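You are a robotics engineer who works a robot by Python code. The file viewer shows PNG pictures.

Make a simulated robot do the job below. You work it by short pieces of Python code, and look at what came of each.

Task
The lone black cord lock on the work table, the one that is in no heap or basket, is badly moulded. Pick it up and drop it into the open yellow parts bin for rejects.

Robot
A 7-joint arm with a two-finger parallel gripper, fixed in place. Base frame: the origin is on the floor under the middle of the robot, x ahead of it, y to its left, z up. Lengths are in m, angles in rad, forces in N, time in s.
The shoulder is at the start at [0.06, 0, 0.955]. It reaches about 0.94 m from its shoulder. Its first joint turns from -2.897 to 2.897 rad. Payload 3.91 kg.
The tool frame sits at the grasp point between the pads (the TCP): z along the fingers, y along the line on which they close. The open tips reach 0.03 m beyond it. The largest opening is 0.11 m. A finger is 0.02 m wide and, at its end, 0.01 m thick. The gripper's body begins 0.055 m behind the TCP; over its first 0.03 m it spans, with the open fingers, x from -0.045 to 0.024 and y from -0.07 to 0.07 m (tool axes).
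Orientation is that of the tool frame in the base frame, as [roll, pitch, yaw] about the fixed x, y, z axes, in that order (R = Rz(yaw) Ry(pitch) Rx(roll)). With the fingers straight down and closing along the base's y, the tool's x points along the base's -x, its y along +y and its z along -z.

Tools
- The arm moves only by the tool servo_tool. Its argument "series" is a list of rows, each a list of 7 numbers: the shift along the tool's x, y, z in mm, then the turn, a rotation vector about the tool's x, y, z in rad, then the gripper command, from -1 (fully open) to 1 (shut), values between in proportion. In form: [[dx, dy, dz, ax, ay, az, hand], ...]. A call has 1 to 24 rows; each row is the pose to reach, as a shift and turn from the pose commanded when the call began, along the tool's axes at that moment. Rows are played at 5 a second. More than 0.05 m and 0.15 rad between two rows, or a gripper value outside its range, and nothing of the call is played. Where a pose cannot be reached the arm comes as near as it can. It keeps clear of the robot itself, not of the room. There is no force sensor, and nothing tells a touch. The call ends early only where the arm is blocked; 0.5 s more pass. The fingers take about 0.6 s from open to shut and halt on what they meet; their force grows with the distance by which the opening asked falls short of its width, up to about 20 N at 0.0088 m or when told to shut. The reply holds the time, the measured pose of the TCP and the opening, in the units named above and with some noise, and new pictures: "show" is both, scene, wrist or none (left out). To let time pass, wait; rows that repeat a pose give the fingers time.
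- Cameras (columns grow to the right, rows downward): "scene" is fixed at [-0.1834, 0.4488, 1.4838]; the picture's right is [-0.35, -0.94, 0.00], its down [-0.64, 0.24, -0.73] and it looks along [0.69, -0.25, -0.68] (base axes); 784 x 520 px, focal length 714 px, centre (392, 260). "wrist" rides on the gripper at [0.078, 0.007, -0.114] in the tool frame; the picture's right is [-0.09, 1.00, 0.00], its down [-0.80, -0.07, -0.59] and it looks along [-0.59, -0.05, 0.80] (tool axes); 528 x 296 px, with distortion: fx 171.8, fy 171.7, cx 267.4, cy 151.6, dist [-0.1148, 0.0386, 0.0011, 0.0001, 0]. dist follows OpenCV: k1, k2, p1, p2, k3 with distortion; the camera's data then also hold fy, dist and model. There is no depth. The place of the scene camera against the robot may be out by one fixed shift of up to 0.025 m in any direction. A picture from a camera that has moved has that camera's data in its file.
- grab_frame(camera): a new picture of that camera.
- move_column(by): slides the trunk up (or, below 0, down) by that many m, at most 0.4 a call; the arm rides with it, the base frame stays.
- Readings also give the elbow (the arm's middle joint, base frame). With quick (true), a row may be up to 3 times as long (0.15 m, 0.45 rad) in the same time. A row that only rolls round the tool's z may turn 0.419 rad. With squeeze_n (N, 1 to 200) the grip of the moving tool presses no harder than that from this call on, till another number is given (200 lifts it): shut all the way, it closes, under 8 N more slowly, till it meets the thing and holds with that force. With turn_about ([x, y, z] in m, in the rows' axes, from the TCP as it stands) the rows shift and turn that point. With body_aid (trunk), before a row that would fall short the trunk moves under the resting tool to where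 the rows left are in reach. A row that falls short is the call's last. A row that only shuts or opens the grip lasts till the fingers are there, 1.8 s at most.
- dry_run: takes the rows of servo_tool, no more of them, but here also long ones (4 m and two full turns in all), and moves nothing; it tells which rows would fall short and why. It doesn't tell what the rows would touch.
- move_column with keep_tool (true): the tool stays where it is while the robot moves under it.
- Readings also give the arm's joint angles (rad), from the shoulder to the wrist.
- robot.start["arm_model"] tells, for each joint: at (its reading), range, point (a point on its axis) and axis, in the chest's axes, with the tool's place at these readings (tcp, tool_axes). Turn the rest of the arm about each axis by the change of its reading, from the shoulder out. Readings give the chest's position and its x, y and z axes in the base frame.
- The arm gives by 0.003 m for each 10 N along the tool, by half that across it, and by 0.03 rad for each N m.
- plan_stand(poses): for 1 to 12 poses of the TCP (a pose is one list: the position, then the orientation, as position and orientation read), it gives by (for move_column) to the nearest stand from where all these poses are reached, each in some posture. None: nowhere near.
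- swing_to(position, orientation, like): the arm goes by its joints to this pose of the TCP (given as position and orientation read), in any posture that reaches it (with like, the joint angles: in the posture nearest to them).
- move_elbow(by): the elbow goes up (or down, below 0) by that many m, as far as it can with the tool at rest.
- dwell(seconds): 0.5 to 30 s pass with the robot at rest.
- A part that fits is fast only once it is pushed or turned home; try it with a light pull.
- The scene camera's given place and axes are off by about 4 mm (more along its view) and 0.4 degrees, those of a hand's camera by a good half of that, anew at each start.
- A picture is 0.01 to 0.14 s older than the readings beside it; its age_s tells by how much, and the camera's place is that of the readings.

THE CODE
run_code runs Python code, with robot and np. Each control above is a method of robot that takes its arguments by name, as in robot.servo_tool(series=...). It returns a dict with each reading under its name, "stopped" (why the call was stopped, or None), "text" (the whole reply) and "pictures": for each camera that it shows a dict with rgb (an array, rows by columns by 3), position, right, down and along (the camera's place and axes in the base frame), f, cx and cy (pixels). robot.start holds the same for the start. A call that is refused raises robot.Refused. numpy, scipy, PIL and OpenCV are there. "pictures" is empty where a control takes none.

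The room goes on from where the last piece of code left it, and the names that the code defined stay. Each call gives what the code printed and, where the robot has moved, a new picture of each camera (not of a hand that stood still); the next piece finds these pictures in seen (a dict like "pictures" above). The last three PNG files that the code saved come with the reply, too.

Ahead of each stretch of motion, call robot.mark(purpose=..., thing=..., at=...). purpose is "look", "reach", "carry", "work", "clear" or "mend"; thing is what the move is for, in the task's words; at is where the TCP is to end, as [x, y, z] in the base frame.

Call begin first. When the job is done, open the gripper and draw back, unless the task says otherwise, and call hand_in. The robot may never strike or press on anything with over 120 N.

Request:
begin()

```text
The code runs in /workdir/runs/start0.
time: 0.0
position: [0.4787, 0.103, 1.0766]
orientation: [-3.142, 0.001, -3.142]
opening: 0.1099
joint angles: [-0.168, 0.119, 0.082, 1.693, -0.01, 1.332, 0.25]
elbow: [0.1412, 0.0163, 1.327]
trunk travel left (down, up): [-0.4, 0.21]
chest position: [0.0003, 0.0014, 0.9542]
chest axes: [[1.0, 0.0004, 0.0], [-0.0004, 1.0, -0.0001], [0.0, 0.0001, 1.0]]
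at 0 s; pictures: scene, wrist
```

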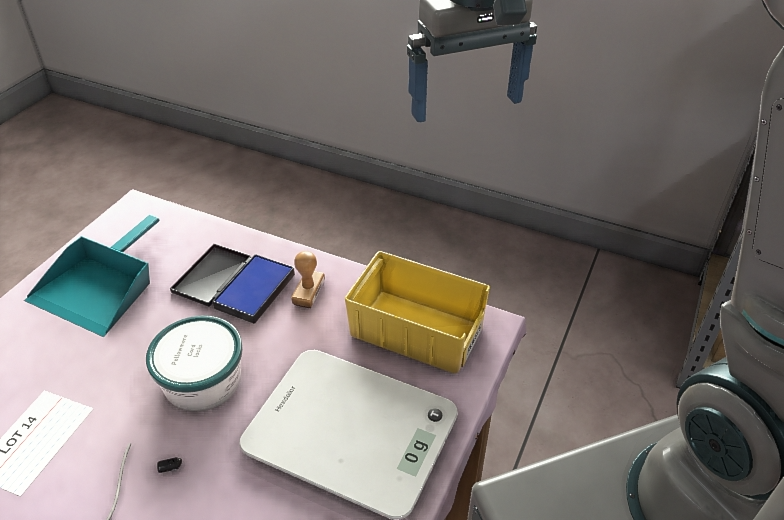

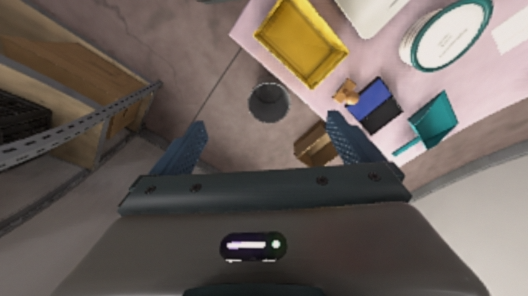

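```python
from PIL import Image
import cv2
s=robot.start
for k,v in s.items():
    if k!='pictures': print(k,':',v)
for c,p in s['pictures'].items():
    print(c,{k:v for k,v in p.items() if k!='rgb'})
sc=s['pictures']['scene']; wr=s['pictures']['wrist']
Image.fromarray(sc['rgb']).resize((1568,1040),Image.LANCZOS).save('sc.png')
Image.fromarray(wr['rgb']).resize((1584,888),Image.LANCZOS).save('wr.png')
Image.fromarray(sc['rgb'][435:495,130:210]).resize((960,720),Image.BICUBIC).save('crop.png')
```

```text
stopped : None
text : time: 0.0
position: [0.4787, 0.103, 1.0766]
orientation: [-3.142, 0.001, -3.142]
opening: 0.1099
joint angles: [-0.168, 0.119, 0.082, 1.693, -0.01, 1.332, 0.25]
elbow: [0.1412, 0.0163, 1.327]
trunk travel left (down, up): [-0.4, 0.21]
chest position: [0.0003, 0.0014, 0.9542]
chest axes: [[1.0, 0.0004, 0.0], [-0.0004, 1.0, -0.0001], [0.0, 0.0001, 1.0]]
time : 0.0
position : [0.4787, 0.103, 1.0766]
orientation : [-3.142, 0.001, -3.142]
opening : 0.1099
joint angles : [-0.168, 0.119, 0.082, 1.693, -0.01, 1.332, 0.25]
elbow : [0.1412, 0.0163, 1.327]
trunk travel left (down, up) : [-0.4, 0.21]
chest position : [0.0003, 0.0014, 0.9542]
chest axes : [[1.0, 0.0004, 0.0], [-0.0004, 1.0, -0.0001], [0.0, 0.0001, 1.0]]
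arm_model : {'at': [-0.16685, 0.11886, 0.08133, 1.69227, -0.00995, 1.33099, 0.24941], 'range': [[-2.86234, 2.86234], [-1.46608, 2.05949], [-2.56563, 2.56563], [0.03491, 2.56563], [-2.86234, 2.86234], [-2.00713, 2.00713], [-3.00197, 3.00197]], 'point': [[0.06, -0.0001, -0.1599], [0.06, -0.0001, 0.0001], [0.0733, 0.0021, 0.1133], [0.1408, 0.0166, 0.3729], [0.255, 0.0453, 0.383], [0.479, 0.1025, 0.3265], [0.479, 0.1025, 0.2565]], 'axis': [[0.0, 0.0001, -1.0], [-0.166, 0.9861, 0.0001], [0.117, 0.0196, 0.9929], [-0.245, 0.9695, 0.0097], [0.9412, 0.2402, -0.2376], [-0.2473, 0.9689, 0.0001], [-0.0001, 0.0001, -1.0]], 'slides': [False, False, False, False, False, False, False], 'tcp': [0.479, 0.1025, 0.1215], 'tool_axes': [[-1.0, -0.0004, 0.0001], [-0.0004, 1.0, 0.0001], [-0.0001, 0.0001, -1.0]]}
scene {'position': array([-0.1834,  0.4488,  1.4838]), 'right': array([-0.3458, -0.9383,  0.    ]), 'down': array([-0.6394,  0.2356, -0.7319]), 'along': array([ 0.6868, -0.2531, -0.6814]), 'f': 714.3, 'cx': 392.0, 'cy': 260.0, 'age_s': 0.042}
wrist {'position': array([0.4025, 0.1104, 1.1906]), 'right': array([8.740e-02, 9.962e-01, 2.000e-04]), 'down': array([ 0.8012, -0.0704,  0.5943]), 'along': array([ 0.592 , -0.0517, -0.8043]), 'f': 171.8, 'cx': 267.4, 'cy': 151.6, 'fy': 171.7, 'dist': array([-1.148e-01,  3.860e-02,  1.100e-03,  1.000e-04,  0.000e+00]), 'model': 'radial', 'age_s': 0.047}
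at 0 s; pictures: sc.png, wr.png, crop.png
```

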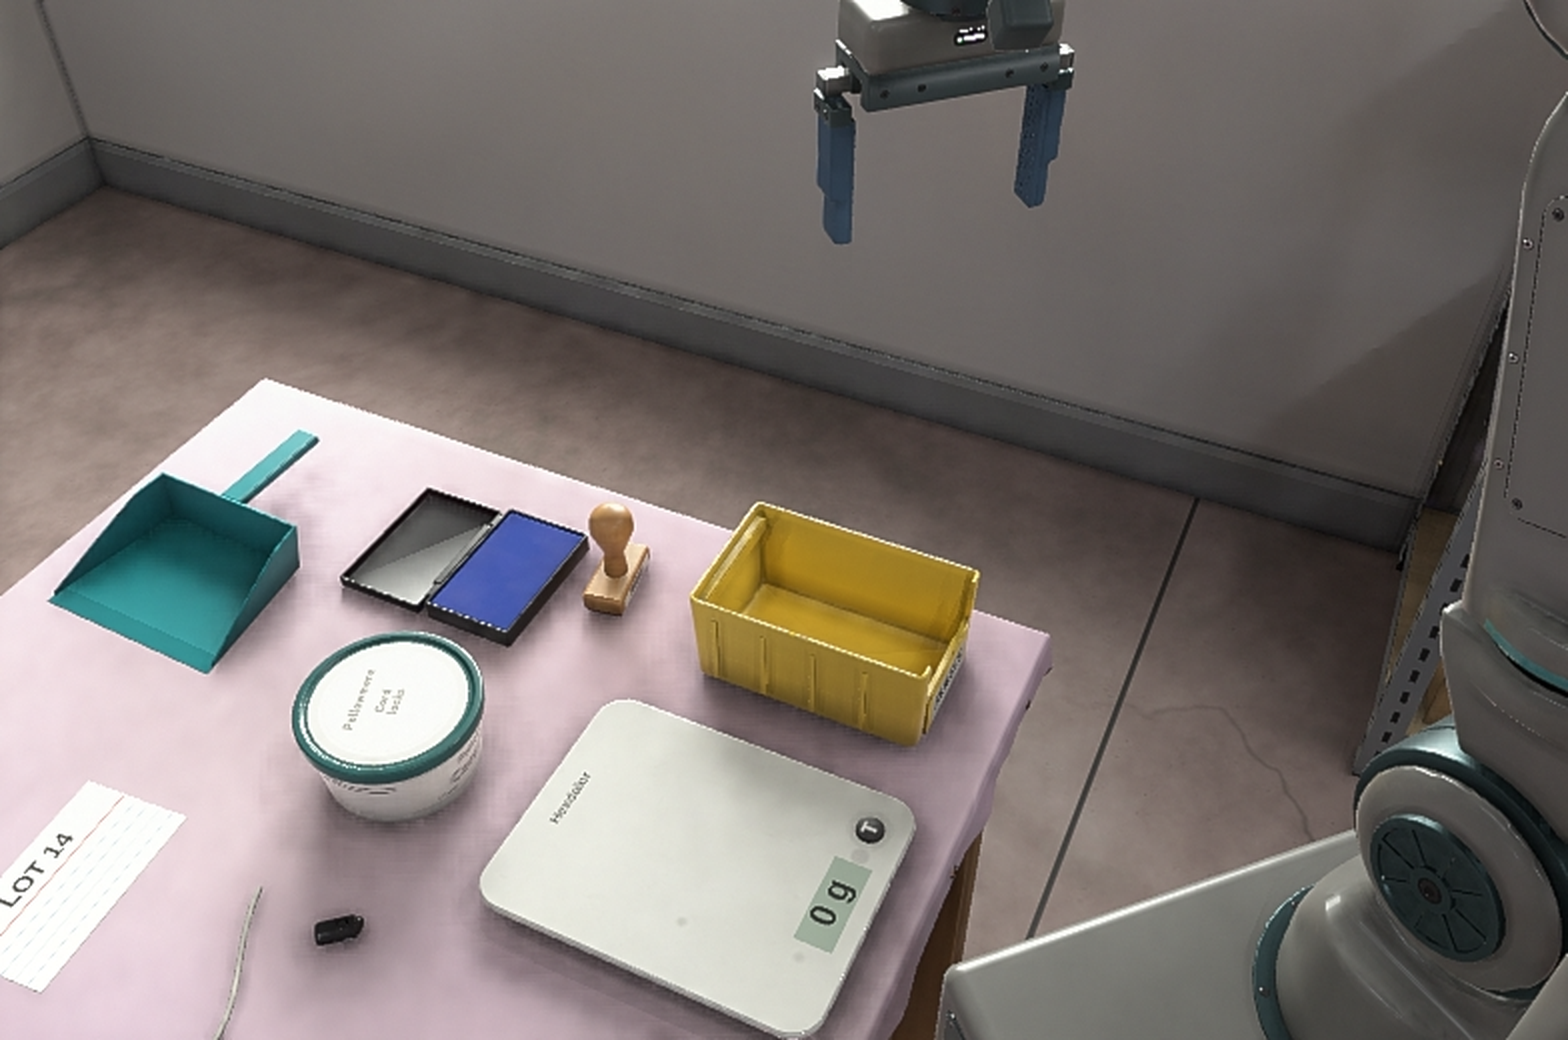

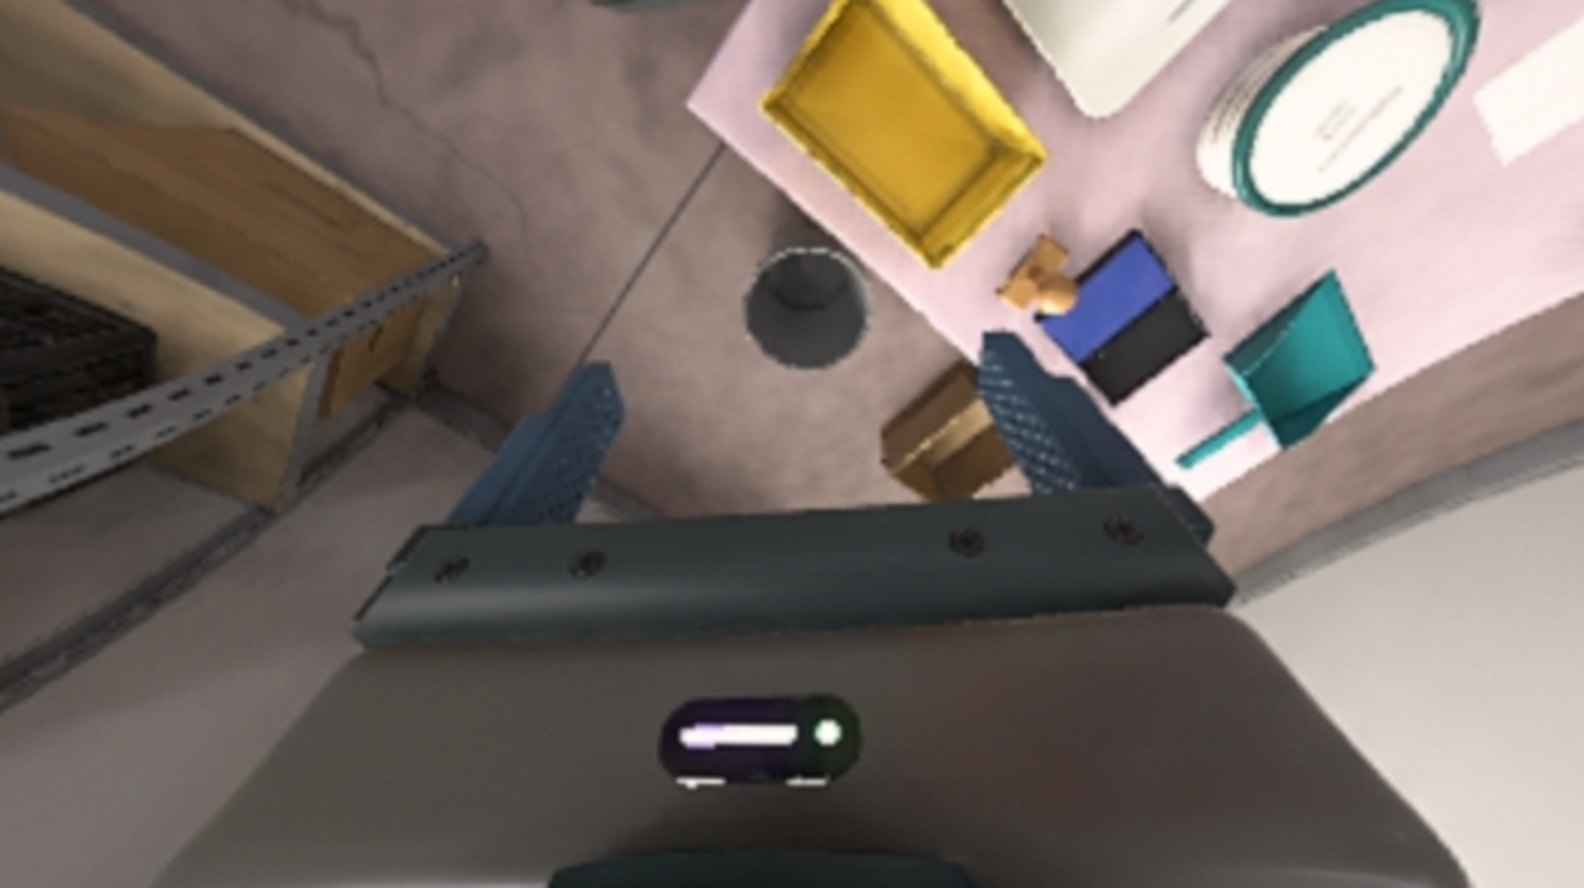

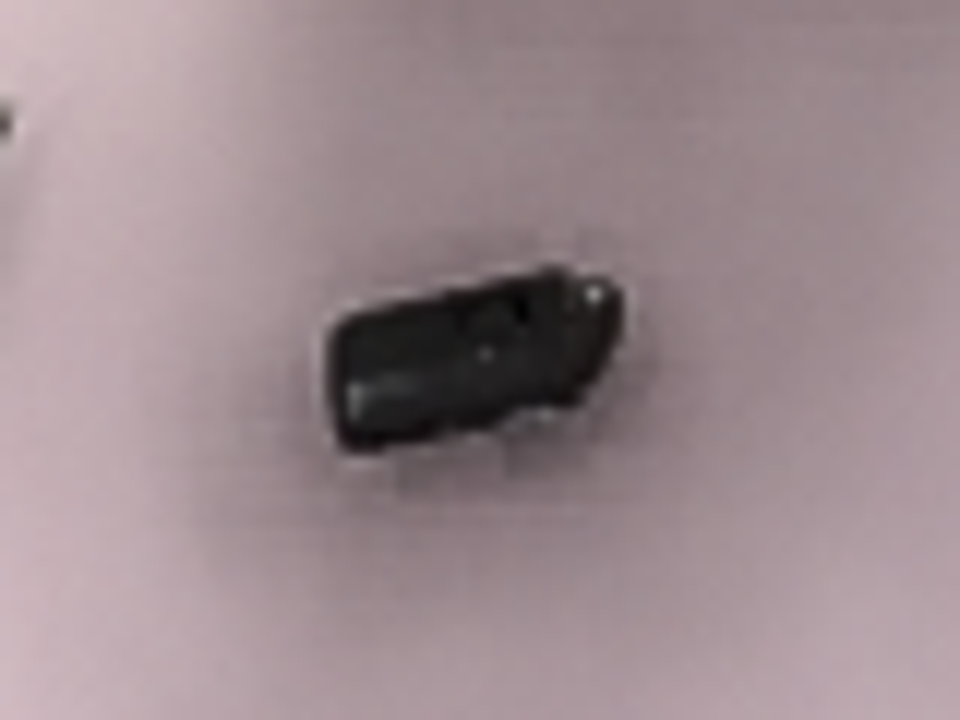

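```python
from scipy.spatial.transform import Rotation as Rot
from scipy.optimize import least_squares
def ray(p,u,v):
    if 'dist' in p:
        K=np.array([[p['f'],0,p['cx']],[0,p['fy'],p['cy']],[0,0,1]])
        x,y=cv2.undistortPointsIter(np.array([[[u,v]]],float),K,np.array(p['dist']),None,None,(3,100,1e-9))[0,0]
    else:
        x,y=(u-p['cx'])/p['f'],(v-p['cy'])/p['f']
    d=x*np.array(p['right'])+y*np.array(p['down'])+np.array(p['along'])
    return np.array(p['position'],float),d/np.linalg.norm(d)
def proj(p,X,sh=np.zeros(3)):
    d=np.array(X)-np.array(p['position'])-sh
    x,y,z=d@p['right'],d@p['down'],d@p['along']
    x/=z;y/=z
    if 'dist' in p:
        k1,k2,p1,p2,k3=p['dist'];r=x*x+y*y
        q=1+k1*r+k2*r*r+k3*r**3
        x,y=x*q+2*p1*x*y+p2*(r+2*x*x),y*q+p1*(r+2*y*y)+2*p2*x*y
        return np.array([p['f']*x+p['cx'],p['fy']*y+p['cy']])
    return np.array([p['f']*x+p['cx'],p['f']*y+p['cy']])
def tri(rs):
    A=sum(np.eye(3)-np.outer(d,d) for o,d in rs);b=sum((np.eye(3)-np.outer(d,d))@o for o,d in rs)
    X=np.linalg.solve(A,b)
    return X,[np.linalg.norm(np.cross(X-o,d)) for o,d in rs]
def onz(p,u,v,z,sh=np.zeros(3)):
    o,d=ray(p,u,v);o=o+sh;return o+d*(z-o[2])/d[2]
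pairs={'tabcorner':((1048,634),(688,104)),'binFL':((757,503),(935,268)),'binFR':((980,570),(762,103)),'binNL':((692,597),(1046,157)),
'panhandle':((311,434),(1182,463)),'lip1':((207,672),(1335,271)),'lip2':((50,600),(1376,368)),'card1':((186,817),(1474,97)),'card2':((88,781),(1506,165)),'stamp':((611,524),(1056,294)),'pad':((511,642),(1138,229))}
P={k:(((a[0]+.5)/2-.5,(a[1]+.5)/2-.5),((b[0]+.5)/3-.5,(b[1]+.5)/3-.5)) for k,(a,b) in pairs.items()}
for k,(a,b) in P.items():
    X,e=tri([ray(sc,*a),ray(wr,*b)]);print(k,X.round(4),np.round(e,4))
tcp=np.array(s['position'])
for sy in (1,-1):
    for dx in (-.01,.01):
        for w in (.055,.065):
            X=tcp+[dx,sy*w,-.03]
            print(sy,dx,w,proj(sc,X)*2,proj(wr,X)*3)
Image.fromarray(sc['rgb'][0:140,390:560]).resize((1360,1120),Image.BICUBIC).save('crop.png')
```

```text
tabcorner [0.4015 0.0262 0.726 ] [0.0052 0.0052]
binFL [0.526  0.2038 0.7994] [0.0046 0.0046]
binFR [0.4061 0.0876 0.807 ] [0.004 0.004]
binNL [0.4519 0.2764 0.8018] [0.0037 0.0037]
panhandle [0.7627 0.4976 0.7651] [0.0011 0.0011]
lip1 [0.569  0.5986 0.7305] [0.0005 0.0005]
lip2 [0.6788 0.7007 0.7308] [0.0015 0.0015]
card1 [0.448  0.6191 0.7297] [0.001 0.001]
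card2 [0.4979 0.6766 0.7307] [0.0013 0.0013]
stamp [0.556  0.3062 0.7866] [0.0024 0.0024]
pad [0.5194 0.3943 0.7343] [0.0012 0.0012]
1 -0.01 0.055 [866.57616195 231.48307679] [978.35848936 336.07897428]
1 -0.01 0.065 [850.42178659 234.70958694] [1010.93697818  334.02423315]
1 0.01 0.055 [853.35522796 214.31138825] [971.98385785 393.49658807]
1 0.01 0.065 [837.42772423 217.43221176] [1002.43737154  391.45649929]
-1 -0.01 0.055 [1037.90393464  197.26381502] [621.73885669 364.88717441]
-1 -0.01 0.065 [1052.92248769  194.26416243] [591.5574161  367.86249586]
-1 0.01 0.055 [1022.37708633  181.19336819] [638.59177312 418.59387602]
-1 0.01 0.065 [1037.20224008  178.28853834] [610.17110386 420.96930769]
at 0 s; pictures: crop.png
```

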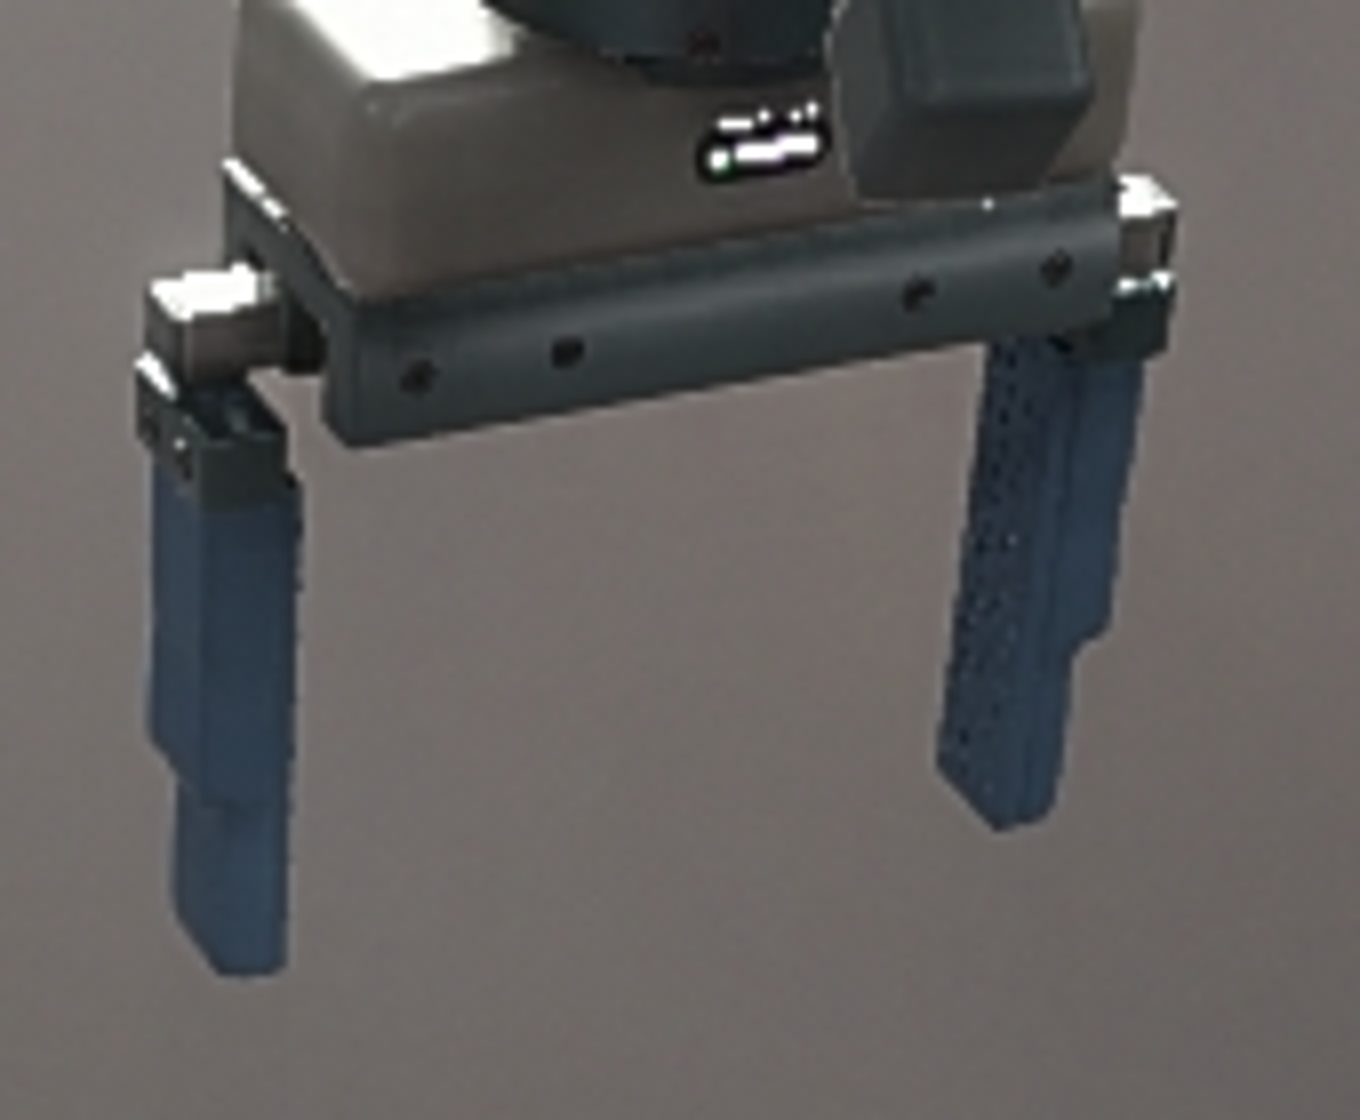

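```python
tips=[((-.01,.055),(287,970)),((-.01,.065),(220,976)),((.01,.065),(174,910)),((.01,-.055),(937,765)),((-.01,-.055),(1000,832)),((-.01,-.065),(1054,820))]
def res(x):
    sh=x[:3]; r=[]
    Rr=Rot.from_rotvec(x[3:6]).as_matrix()
    p=dict(sc); 
    for k in('right','down','along'): p[k]=Rr@sc[k]
    p['position']=sc['position']+sh
    for (dx,dy),(u,v) in tips:
        r+=list((proj(p,tcp+[dx,dy,-.03])-np.array([390+(u+.5)/8-.5,(v+.5)/8-.5]))/0.8)
    for k,(a,b) in P.items():
        o1,d1=ray(p,*a);o2,d2=ray(wr,*b);n=np.cross(d1,d2);n/=np.linalg.norm(n)
        r.append((o1-o2)@n/0.003)
    r+=list(x[3:6]/0.005); r+=list(sh/0.02)
    return np.array(r)
o=least_squares(res,np.zeros(6));print(o.x.round(4),o.fun.round(1))
def fixsc(p,x=o.x):
    q=dict(p);Rr=Rot.from_rotvec(x[3:6]).as_matrix()
    for k in('right','down','along'): q[k]=Rr@p[k]
    q['position']=p['position']+x[:3];return q
sc2=fixsc(sc)
for k,(a,b) in P.items():
    X,e=tri([ray(sc2,*a),ray(wr,*b)]);print(k,X.round(4),np.round(e,4))
for z in (.72,.73,.74):
    print(z,[onz(sc2,130+u/12-.5,435+v/12-.5,z+.006).round(4) for u,v in((335,385),(470,360),(615,325))])
```

```text
[ 0.0169 -0.0155 -0.007  -0.0028  0.0007  0.0006] [ 0.5 -0.1  0.6  1.  -0.4  0.1 -0.9 -0.3 -0.9 -0.3  0.3 -0.4  1.   1.3
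  0.4  0.8  0.  -0.7  0.1 -0.6 -0.3  0.2 -0.6 -0.6  0.1  0.1  0.8 -0.8
 -0.3]
tabcorner [0.4001 0.0263 0.7444] [0.0015 0.0015]
binFL [0.5186 0.1975 0.8179] [0.002 0.002]
binFR [0.4044 0.0857 0.8231] [0.0006 0.0006]
binNL [0.4482 0.267  0.8189] [0.0012 0.0012]
panhandle [0.7455 0.4794 0.784 ] [0. 0.]
lip1 [0.561  0.5772 0.7489] [0.0011 0.0011]
lip2 [0.6666 0.6756 0.7491] [0.0002 0.0002]
card1 [0.445  0.5974 0.7473] [0.0009 0.0009]
card2 [0.493  0.6528 0.7482] [0.0005 0.0005]
stamp [0.5474 0.2955 0.8052] [0.0003 0.0003]
pad [0.513  0.3803 0.7537] [0.0009 0.0009]
0.72 [array([0.3498, 0.535 , 0.726 ]), array([0.3481, 0.5223, 0.726 ]), array([0.3471, 0.5084, 0.726 ])]
0.73 [array([0.343 , 0.5337, 0.736 ]), array([0.3412, 0.5211, 0.736 ]), array([0.3403, 0.5074, 0.736 ])]
0.74 [array([0.3361, 0.5323, 0.746 ]), array([0.3344, 0.5199, 0.746 ]), array([0.3334, 0.5064, 0.746 ])]
at 0 s; pictures: none, as the robot has not moved
```

```python
zt=0.747
def s2(u,v,z): return onz(sc2,(u+.5)/2-.5,(v+.5)/2-.5,z).round(4)
print('lock',[onz(sc2,130+u/12-.5,435+v/12-.5,zt+.006).round(4) for u,v in((335,385),(470,360),(615,325))])
print('tub top',tri([ray(sc2,194,352),ray(wr,1352/3,108/3)]))
print('tub rim',[s2(u,v,.81) for u,v in((293,715),(484,690),(400,631),(370,783))])
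print('scale',[s2(u,v,.765) for u,v in((480,890),(625,698),(915,815),(800,1035))])
print('cord',[s2(u,v,zt) for u,v in((261,888),(240,970),(220,1038))])
print('bin',[s2(u,v,.82) for u,v in((757,503),(980,570),(692,597),(925,680))])
def Rof(r): return Rot.from_euler('xyz',r['orientation']).as_matrix()
def Rdown(yaw): return Rot.from_euler('z',yaw).as_matrix()@np.diag([-1.,1,-1])
cmd={'p':np.array(s['position']),'R':Rdown(0)}
def rows(ps,Rs,hs):
    out=[]
    for p,R,h in zip(ps,Rs,hs):
        out.append(list(cmd['R'].T@(p-cmd['p'])*1000)+list(Rot.from_matrix(cmd['R'].T@R).as_rotvec())+[float(h)])
    return [[float(x) for x in r] for r in out]
def hand(w): return 1-2*w/0.11
def ease(n,a=0.25):
    t=np.linspace(0,1,2001); v=np.minimum(1,np.minimum(t,1-t)/a); c=np.cumsum(v);c/=c[-1]
    return np.interp(np.arange(1,n+1)/n,t,c)
def bez(pts,t):
    pts=[np.array(p,float) for p in pts]
    while len(pts)>1: pts=[a*(1-t)+b*t for a,b in zip(pts[:-1],pts[1:])]
    return pts[0]
def along(pts,ts):
    tt=np.linspace(0,1,400);c=np.array([bez(pts,t) for t in tt]);L=np.r_[0,np.cumsum(np.linalg.norm(np.diff(c,axis=0),axis=1))]
    return [bez(pts,np.interp(t*L[-1],L,tt)) for t in ts]
goal=np.array([0.330,0.519,0.845]); yaw=np.radians(84)
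ts=ease(16,.2)
ps=along([cmd['p'],[0.42,0.35,1.05],[0.33,0.519,0.98],goal],ts)
ser=rows(ps,[Rdown(yaw*t) for t in ts],[hand(0.11+(0.05-0.11)*t) for t in ts])
a=np.array([[0]*7]+ser);print(np.linalg.norm(np.diff(a[:,:3],axis=0),axis=1).round(1),np.abs(np.diff(a[:,5])).max())
print(robot.dry_run(series=ser)['text'])
print(robot.plan_stand(poses=[[.33,.519,.778]+list(Rot.from_matrix(Rdown(yaw)).as_euler('xyz')),[.43,.18,.83]+list(Rot.from_matrix(Rdown(yaw)).as_euler('xyz'))])['text'])
```

```text
lock [array([0.3313, 0.5314, 0.753 ]), array([0.3296, 0.5191, 0.753 ]), array([0.3287, 0.5057, 0.753 ])]
tub top (array([0.43441251, 0.46408457, 0.81054333]), [np.float64(0.00032431025335202297), np.float64(0.00032431025335219997)])
tub rim [array([0.4459, 0.5187, 0.81  ]), array([0.4261, 0.4077, 0.81  ]), array([0.4924, 0.4478, 0.81  ]), array([0.3798, 0.4828, 0.81  ])]
scale [array([0.3192, 0.4381, 0.765 ]), array([0.4283, 0.322 , 0.765 ]), array([0.281 , 0.1833, 0.765 ]), array([0.1742, 0.2971, 0.765 ])]
cord [array([0.377 , 0.5585, 0.747 ]), array([0.3266, 0.5745, 0.747 ]), array([0.2887, 0.5879, 0.747 ])]
bin [array([0.5183, 0.1995, 0.82  ]), array([0.4074, 0.0846, 0.82  ]), array([0.4483, 0.2681, 0.82  ]), array([0.3339, 0.157 , 0.82  ])]
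[ 6.6 19.8 33.  41.9 42.1 42.1 42.1 42.1 42.1 42.1 42.1 42.1 41.7 32.8
 19.7  6.5] 0.11453723216212819
every row is in reach
by: 0.0
at 0 s; pictures: scene, wrist
```

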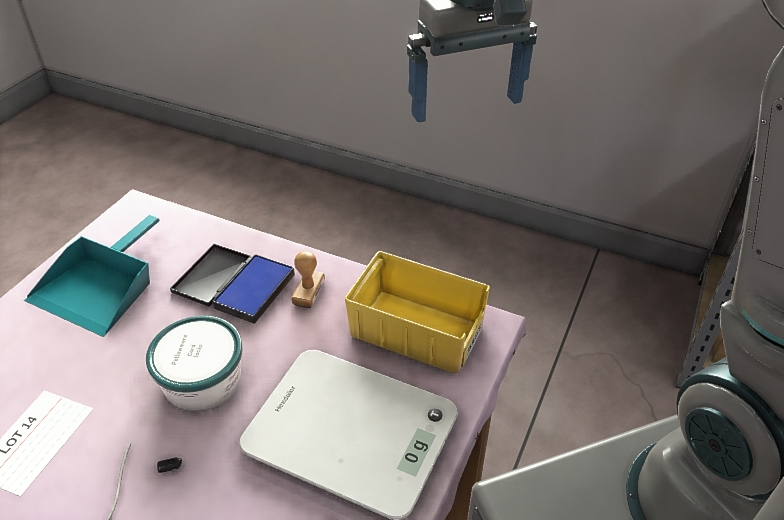

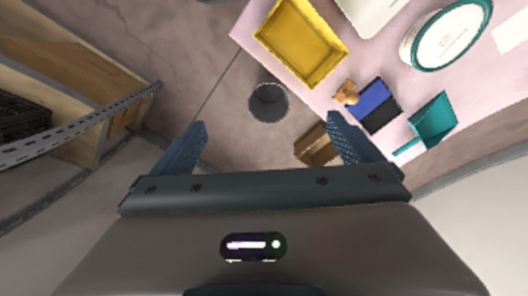

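```python
def play(ps,Rs,hs,**kw):
    ser=rows(ps,Rs,hs)
    r=robot.servo_tool(series=ser,**kw)
    cmd['p']=np.array(ps[-1]);cmd['R']=Rs[-1]
    print(r['text']);return r
goal=np.array([0.330,0.519,0.83])
ps=along([cmd['p'],[0.42,0.35,1.05],[0.33,0.519,0.98],goal],ts)
robot.mark(purpose='reach',thing='lone black cord lock',at=goal.tolist())
r1=play(ps,[Rdown(yaw*t) for t in ts],[hand(0.11+(0.05-0.11)*t) for t in ts],show='both')
w1=r1['pictures']['wrist'];s1=r1['pictures']['scene']
Image.fromarray(w1['rgb']).resize((1584,888),Image.LANCZOS).save('wr.png')
Image.fromarray(s1['rgb']).resize((1568,1040),Image.LANCZOS).save('sc.png')
```

```text
time: 3.8
position: [0.3307, 0.5193, 0.8296]
orientation: [-3.139, -0.003, -1.675]
opening: 0.0501
joint angles: [-0.791, 0.78, 0.468, 1.48, -0.394, 0.977, -0.103]
elbow: [0.2528, 0.2174, 1.2018]
joints allow a turn about the tool's z of: [4.014, -3.316]
trunk travel left (down, up): [-0.4, 0.21]
chest position: [0.0003, 0.0015, 0.9542]
chest axes: [[1.0, 0.0, -0.0001], [0.0, 1.0, -0.0002], [0.0001, 0.0002, 1.0]]
at 4 s; pictures: scene, wrist, wr.png, sc.png
```

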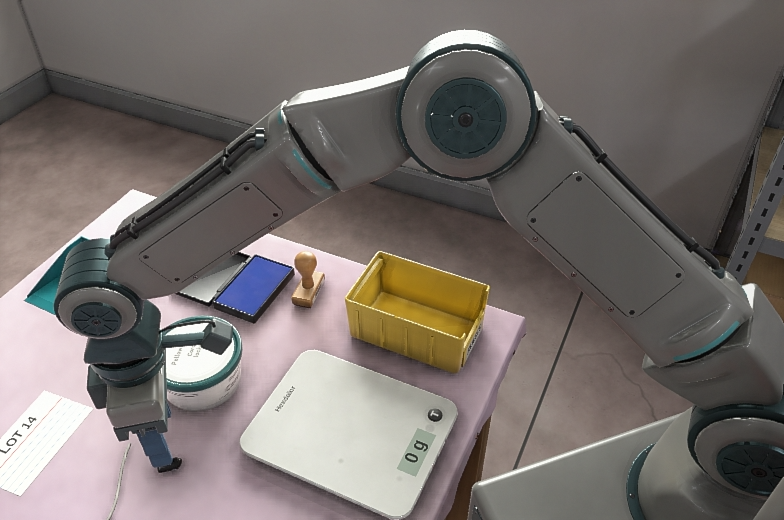

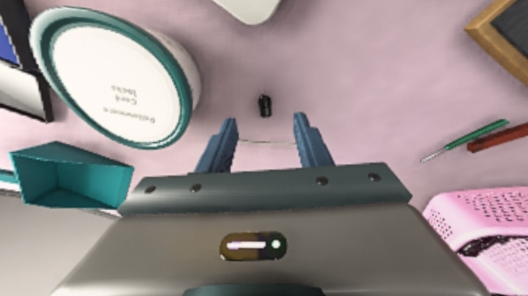

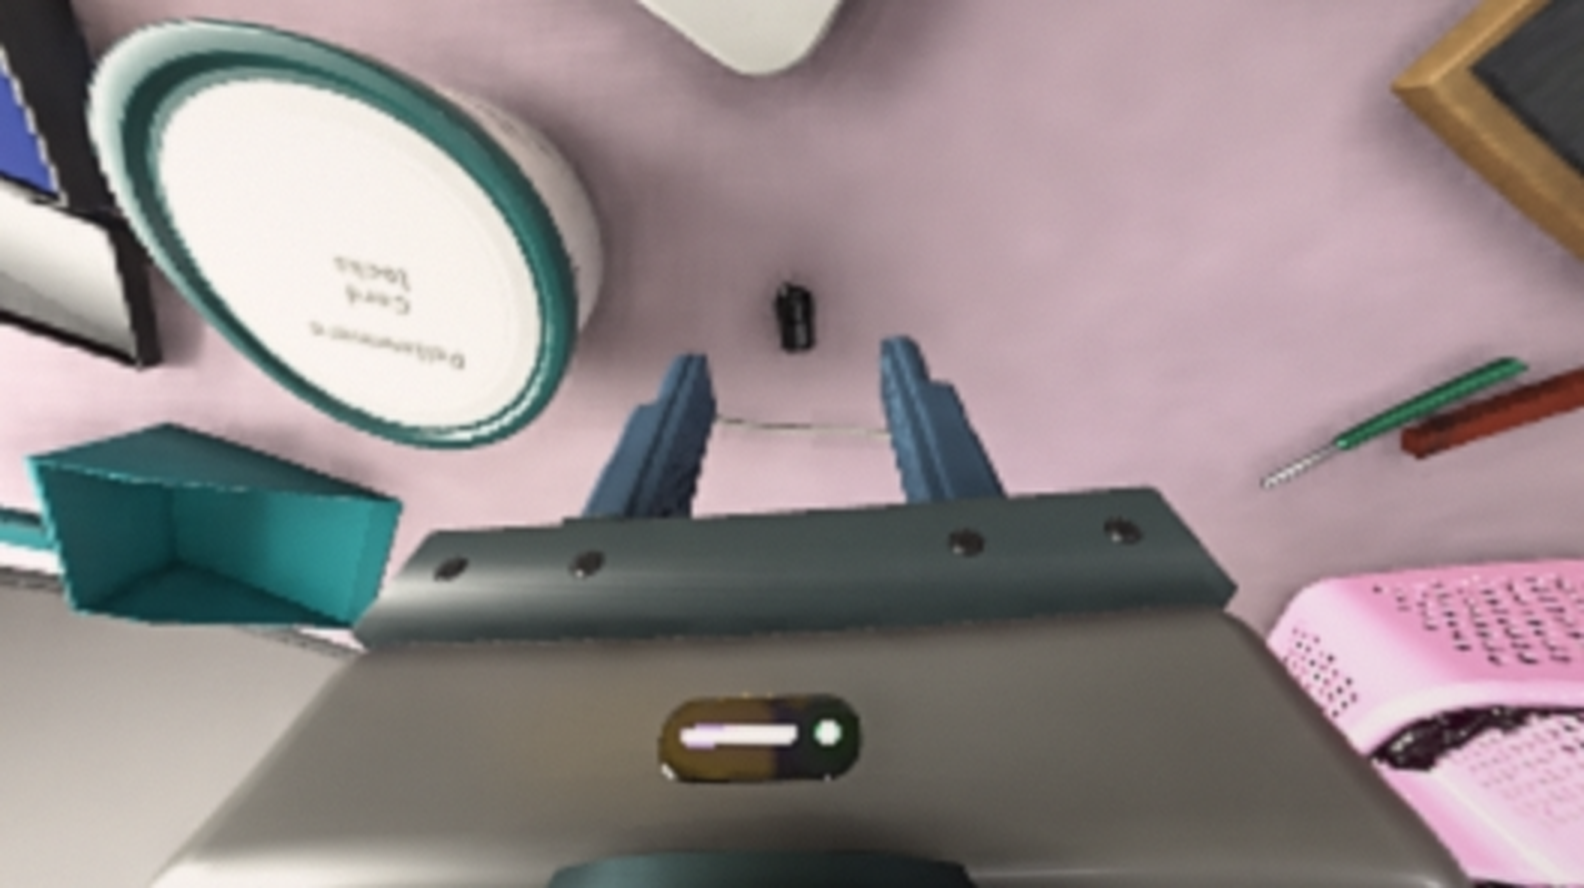

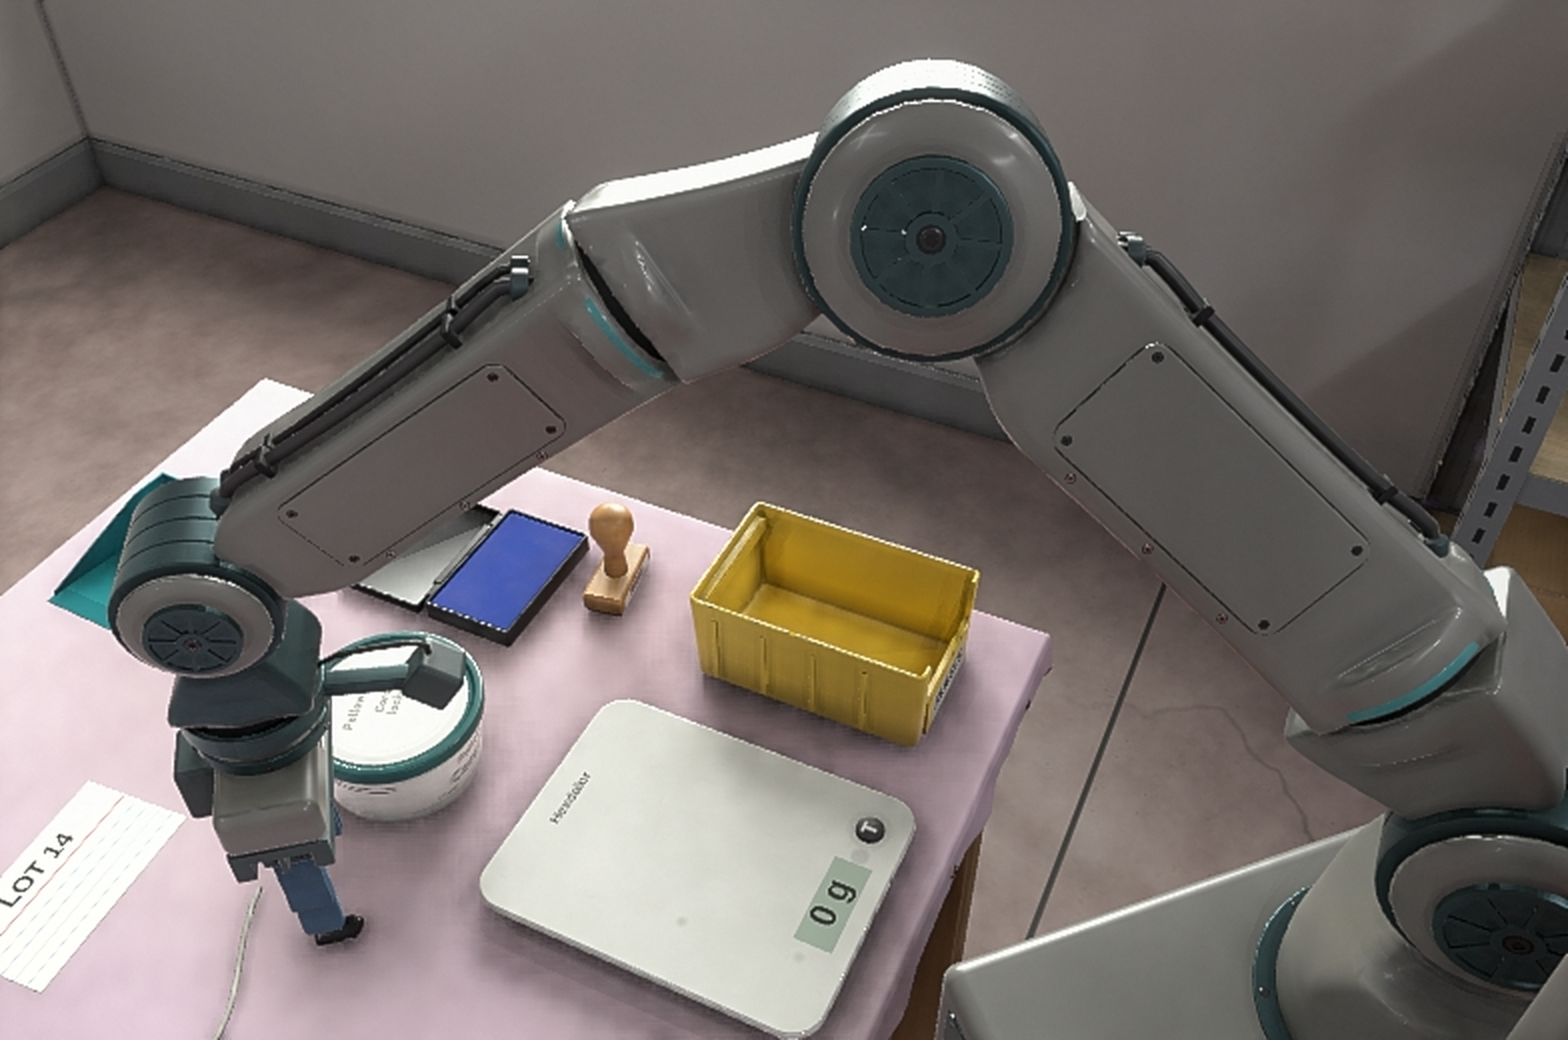

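```python
Image.fromarray(w1['rgb'][80:160,215:315]).resize((1200,960),Image.BICUBIC).save('crop.png')
Image.fromarray(s1['rgb'][410:490,110:210]).resize((1200,960),Image.BICUBIC).save('crop2.png')
def cen(img,x0,x1,y0,y1,th):
    g=img[y0:y1,x0:x1].astype(float).mean(2);m=g<th;ys,xs=np.nonzero(m)
    C=np.cov(np.c_[xs,ys].T);e,v=np.linalg.eigh(C)
    return np.array([xs.mean()+x0,ys.mean()+y0]),v[:,1],np.sqrt(12*e),np.c_[xs+x0,ys+y0]
cw,vw,lw,pw=cen(w1['rgb'],252,278,88,122,90);cs,vs,ls,psn=cen(sc['rgb'],150,190,450,480,85)
print(cw,vw,lw,cs,vs,ls)
X,e=tri([ray(w1,*cw),ray(sc2,*cs)]);print('lock',X,e)
for p,pts in((w1,pw),(sc2,psn)):
    Q=np.array([onz(p,u,v,X[2])[:2] for u,v in pts]);e_,v_=np.linalg.eigh(np.cov(Q.T));print(Q.mean(0),np.degrees(np.arctan2(v_[1,1],v_[0,1]))%180,np.ptp(Q@v_,axis=0))
R1=Rof(r1);t1=np.array(r1['position'])
for sy in(1,-1):
    for w in(.025,.035):
        X_=t1+R1@np.array([.01,sy*w,.03]);print(sy,w,((proj(w1,X_)-[215,80]+.5)*12).round(),((proj(fixsc(s1),X_)-[110,410]+.5)*12).round(),((proj(fixsc(s1),t1+R1@np.array([-.01,sy*w,.03]))-[110,410]+.5)*12).round())
def w3(u,v): return ((u+.5)/3-.5,(v+.5)/3-.5)
print('lip1',tri([ray(w1,*w3(403,503)),ray(wr,*P['lip1'][1]),ray(sc2,*P['lip1'][0])]))
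print('lip1',tri([ray(w1,*w3(403,503)),ray(wr,*P['lip1'][1])]))
```

```text
[264.54607509 105.36177474] [0.1154362 0.9933149] [13.09644399 21.69846592] [168.91582492 464.82491582] [-0.96968628  0.24435327] [12.51418491 23.54713983]
lock [0.33567389 0.51956693 0.74286187] [np.float64(0.0005425793226316181), np.float64(0.0005425793226315229)]
[0.33547373 0.51918187] 84.24234326772444 [0.01739043 0.03012842]
[0.33602814 0.52004153] 81.015120446281 [0.01942772 0.02715732]
1 0.025 [963. 426.] [719. 586.] [488. 635.]
1 0.035 [1094.  416.] [722. 683.] [489. 733.]
-1 0.025 [315. 478.] [705. 126.] [485. 171.]
-1 0.035 [188. 489.] [703.  39.] [484.  83.]
lip1 (array([0.56101677, 0.57552959, 0.7500273 ]), [np.float64(0.0021827468040103945), np.float64(0.0012202695588538212), np.float64(0.0020606934952578757)])
lip1 (array([0.56002145, 0.5729851 , 0.75286375]), [np.float64(0.0009222723864370962), np.float64(0.0009222723864372231)])
at 4 s; pictures: crop.png, crop2.png
```

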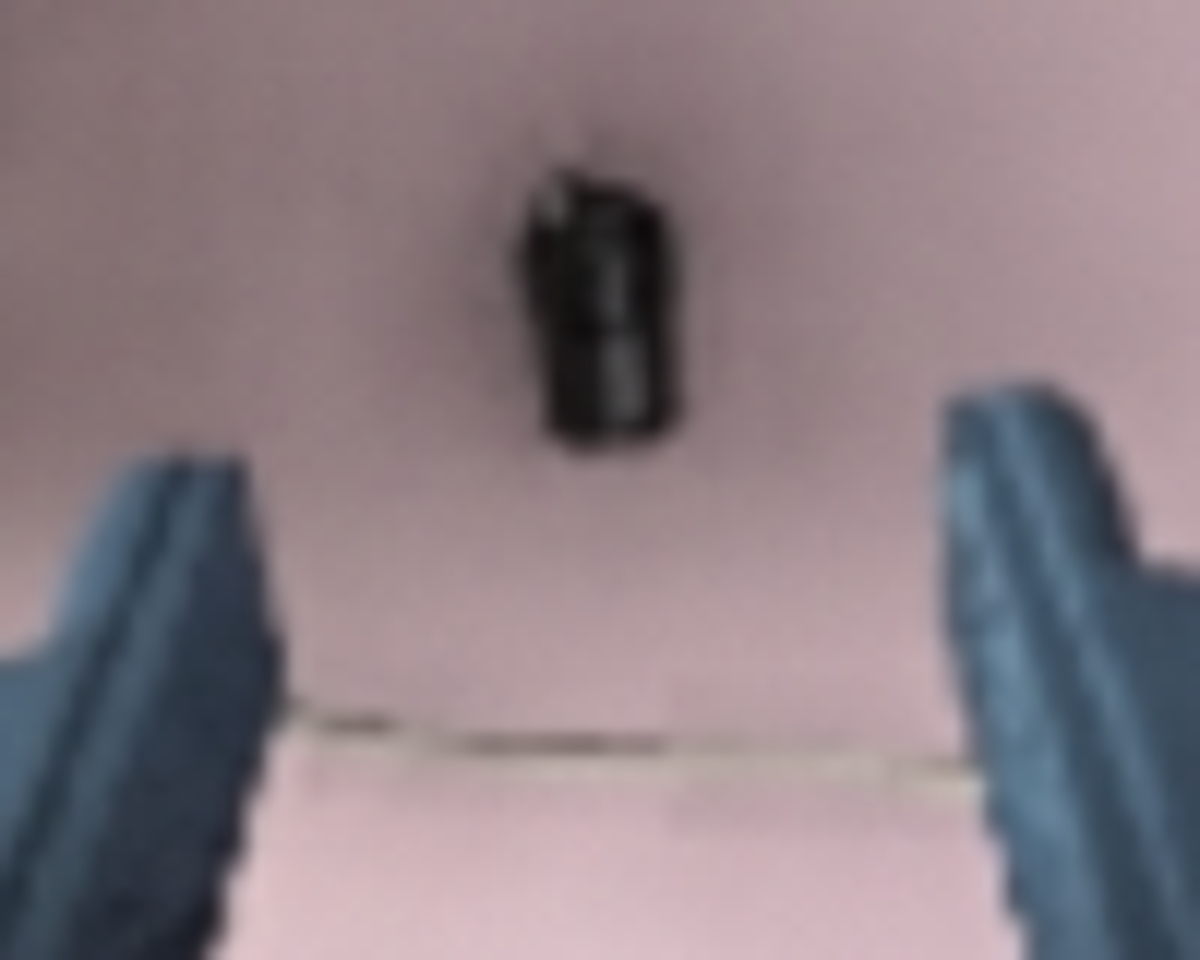

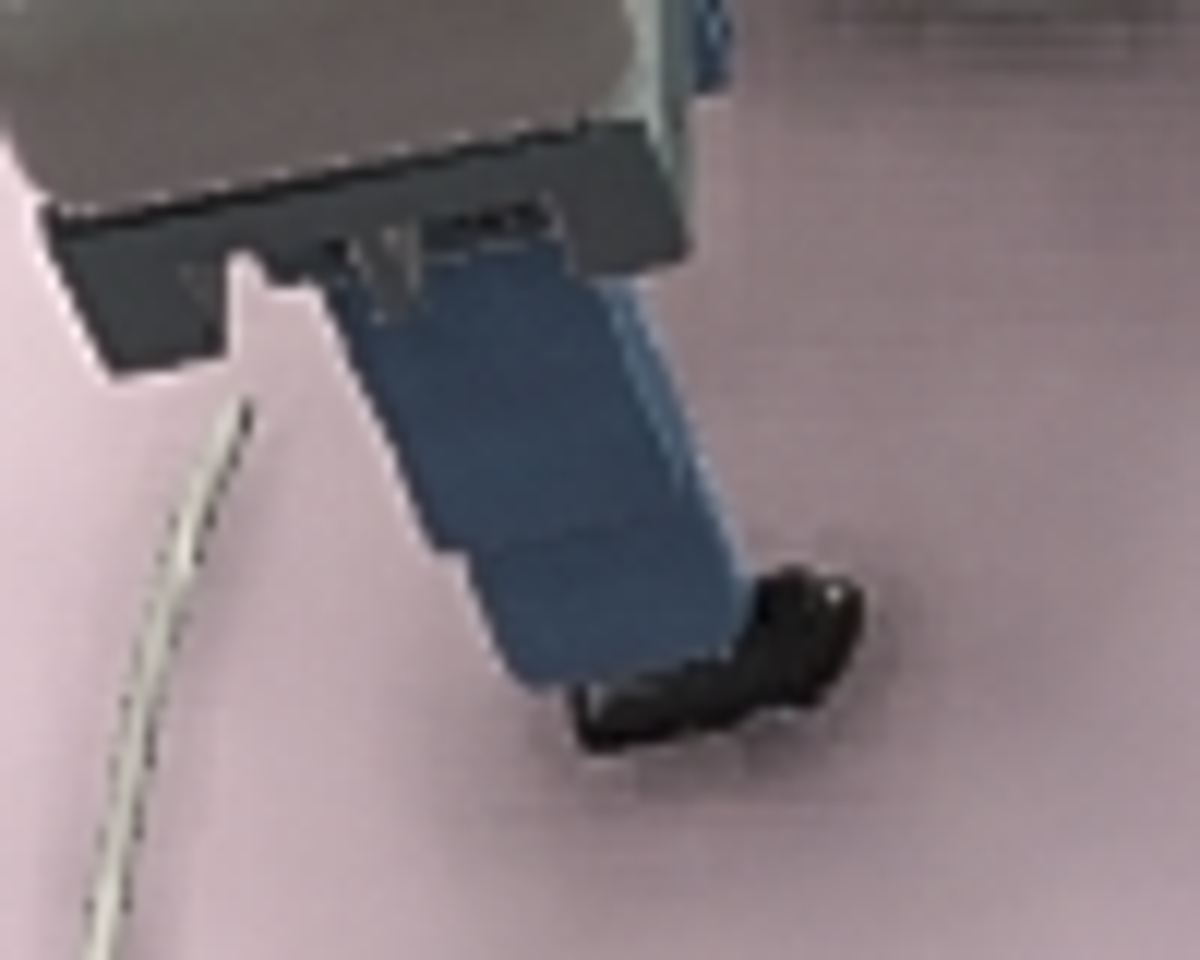

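```python
def avg(cam,n=6):
    fs=[robot.grab_frame(camera=cam)['pictures'][cam] for _ in range(n)]
    p=dict(fs[-1]);p['rgb']=np.mean([f['rgb'] for f in fs],0).round().astype(np.uint8)
    for k in('position','right','down','along'): p[k]=np.mean([f[k] for f in fs],0)
    print(np.std([f['position'] for f in fs],0),np.std([f['along'] for f in fs],0))
    return p
w1a=avg('wrist');s1a=avg('scene')
print({k:(w1[k],w1a[k]) for k in('position','right','down','along')})
from PIL import ImageDraw
def grid(img,x0,x1,y0,y1,k,name,gam=1,step=10):
    a=(255*(img[y0:y1,x0:x1]/255.)**gam).astype(np.uint8)
    im=Image.fromarray(a).resize(((x1-x0)*k,(y1-y0)*k),Image.BICUBIC);d=ImageDraw.Draw(im)
    for x in range(-(-x0//step)*step,x1,step):
        d.text(((x-x0+.5)*k,0),str(x),fill=(255,0,0))
        for y in range(-(-y0//step)*step,y1,step):
            cx,cy=(x-x0+.5)*k,(y-y0+.5)*k;d.ellipse([cx-1,cy-1,cx+1,cy+1],fill=(255,0,0))
    for y in range(-(-y0//step)*step,y1,step): d.text((0,(y-y0+.5)*k),str(y),fill=(255,0,0))
    im.save(name)
grid(w1a['rgb'],130,400,80,210,6,'a.png',.6)
grid(w1a['rgb'],0,220,0,220,6,'b.png',.8)
grid(wr['rgb'],310,528,0,180,7,'c.png',1)
```

```text
[0. 0. 0.] [0. 0. 0.]
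[0.00000000e+00 5.55111512e-17 2.22044605e-16] [0.00000000e+00 5.55111512e-17 0.00000000e+00]
{'position': (array([0.3167, 0.443 , 0.9449]), array([0.3167, 0.443 , 0.9449])), 'right': (array([-0.9817,  0.1902, -0.0022]), array([-0.9817,  0.1902, -0.0022])), 'down': (array([0.1518, 0.7908, 0.5929]), array([0.1518, 0.7908, 0.5929])), 'along': (array([ 0.1145,  0.5818, -0.8053]), array([ 0.1145,  0.5818, -0.8053]))}
at 4 s; pictures: a.png, b.png, c.png
```

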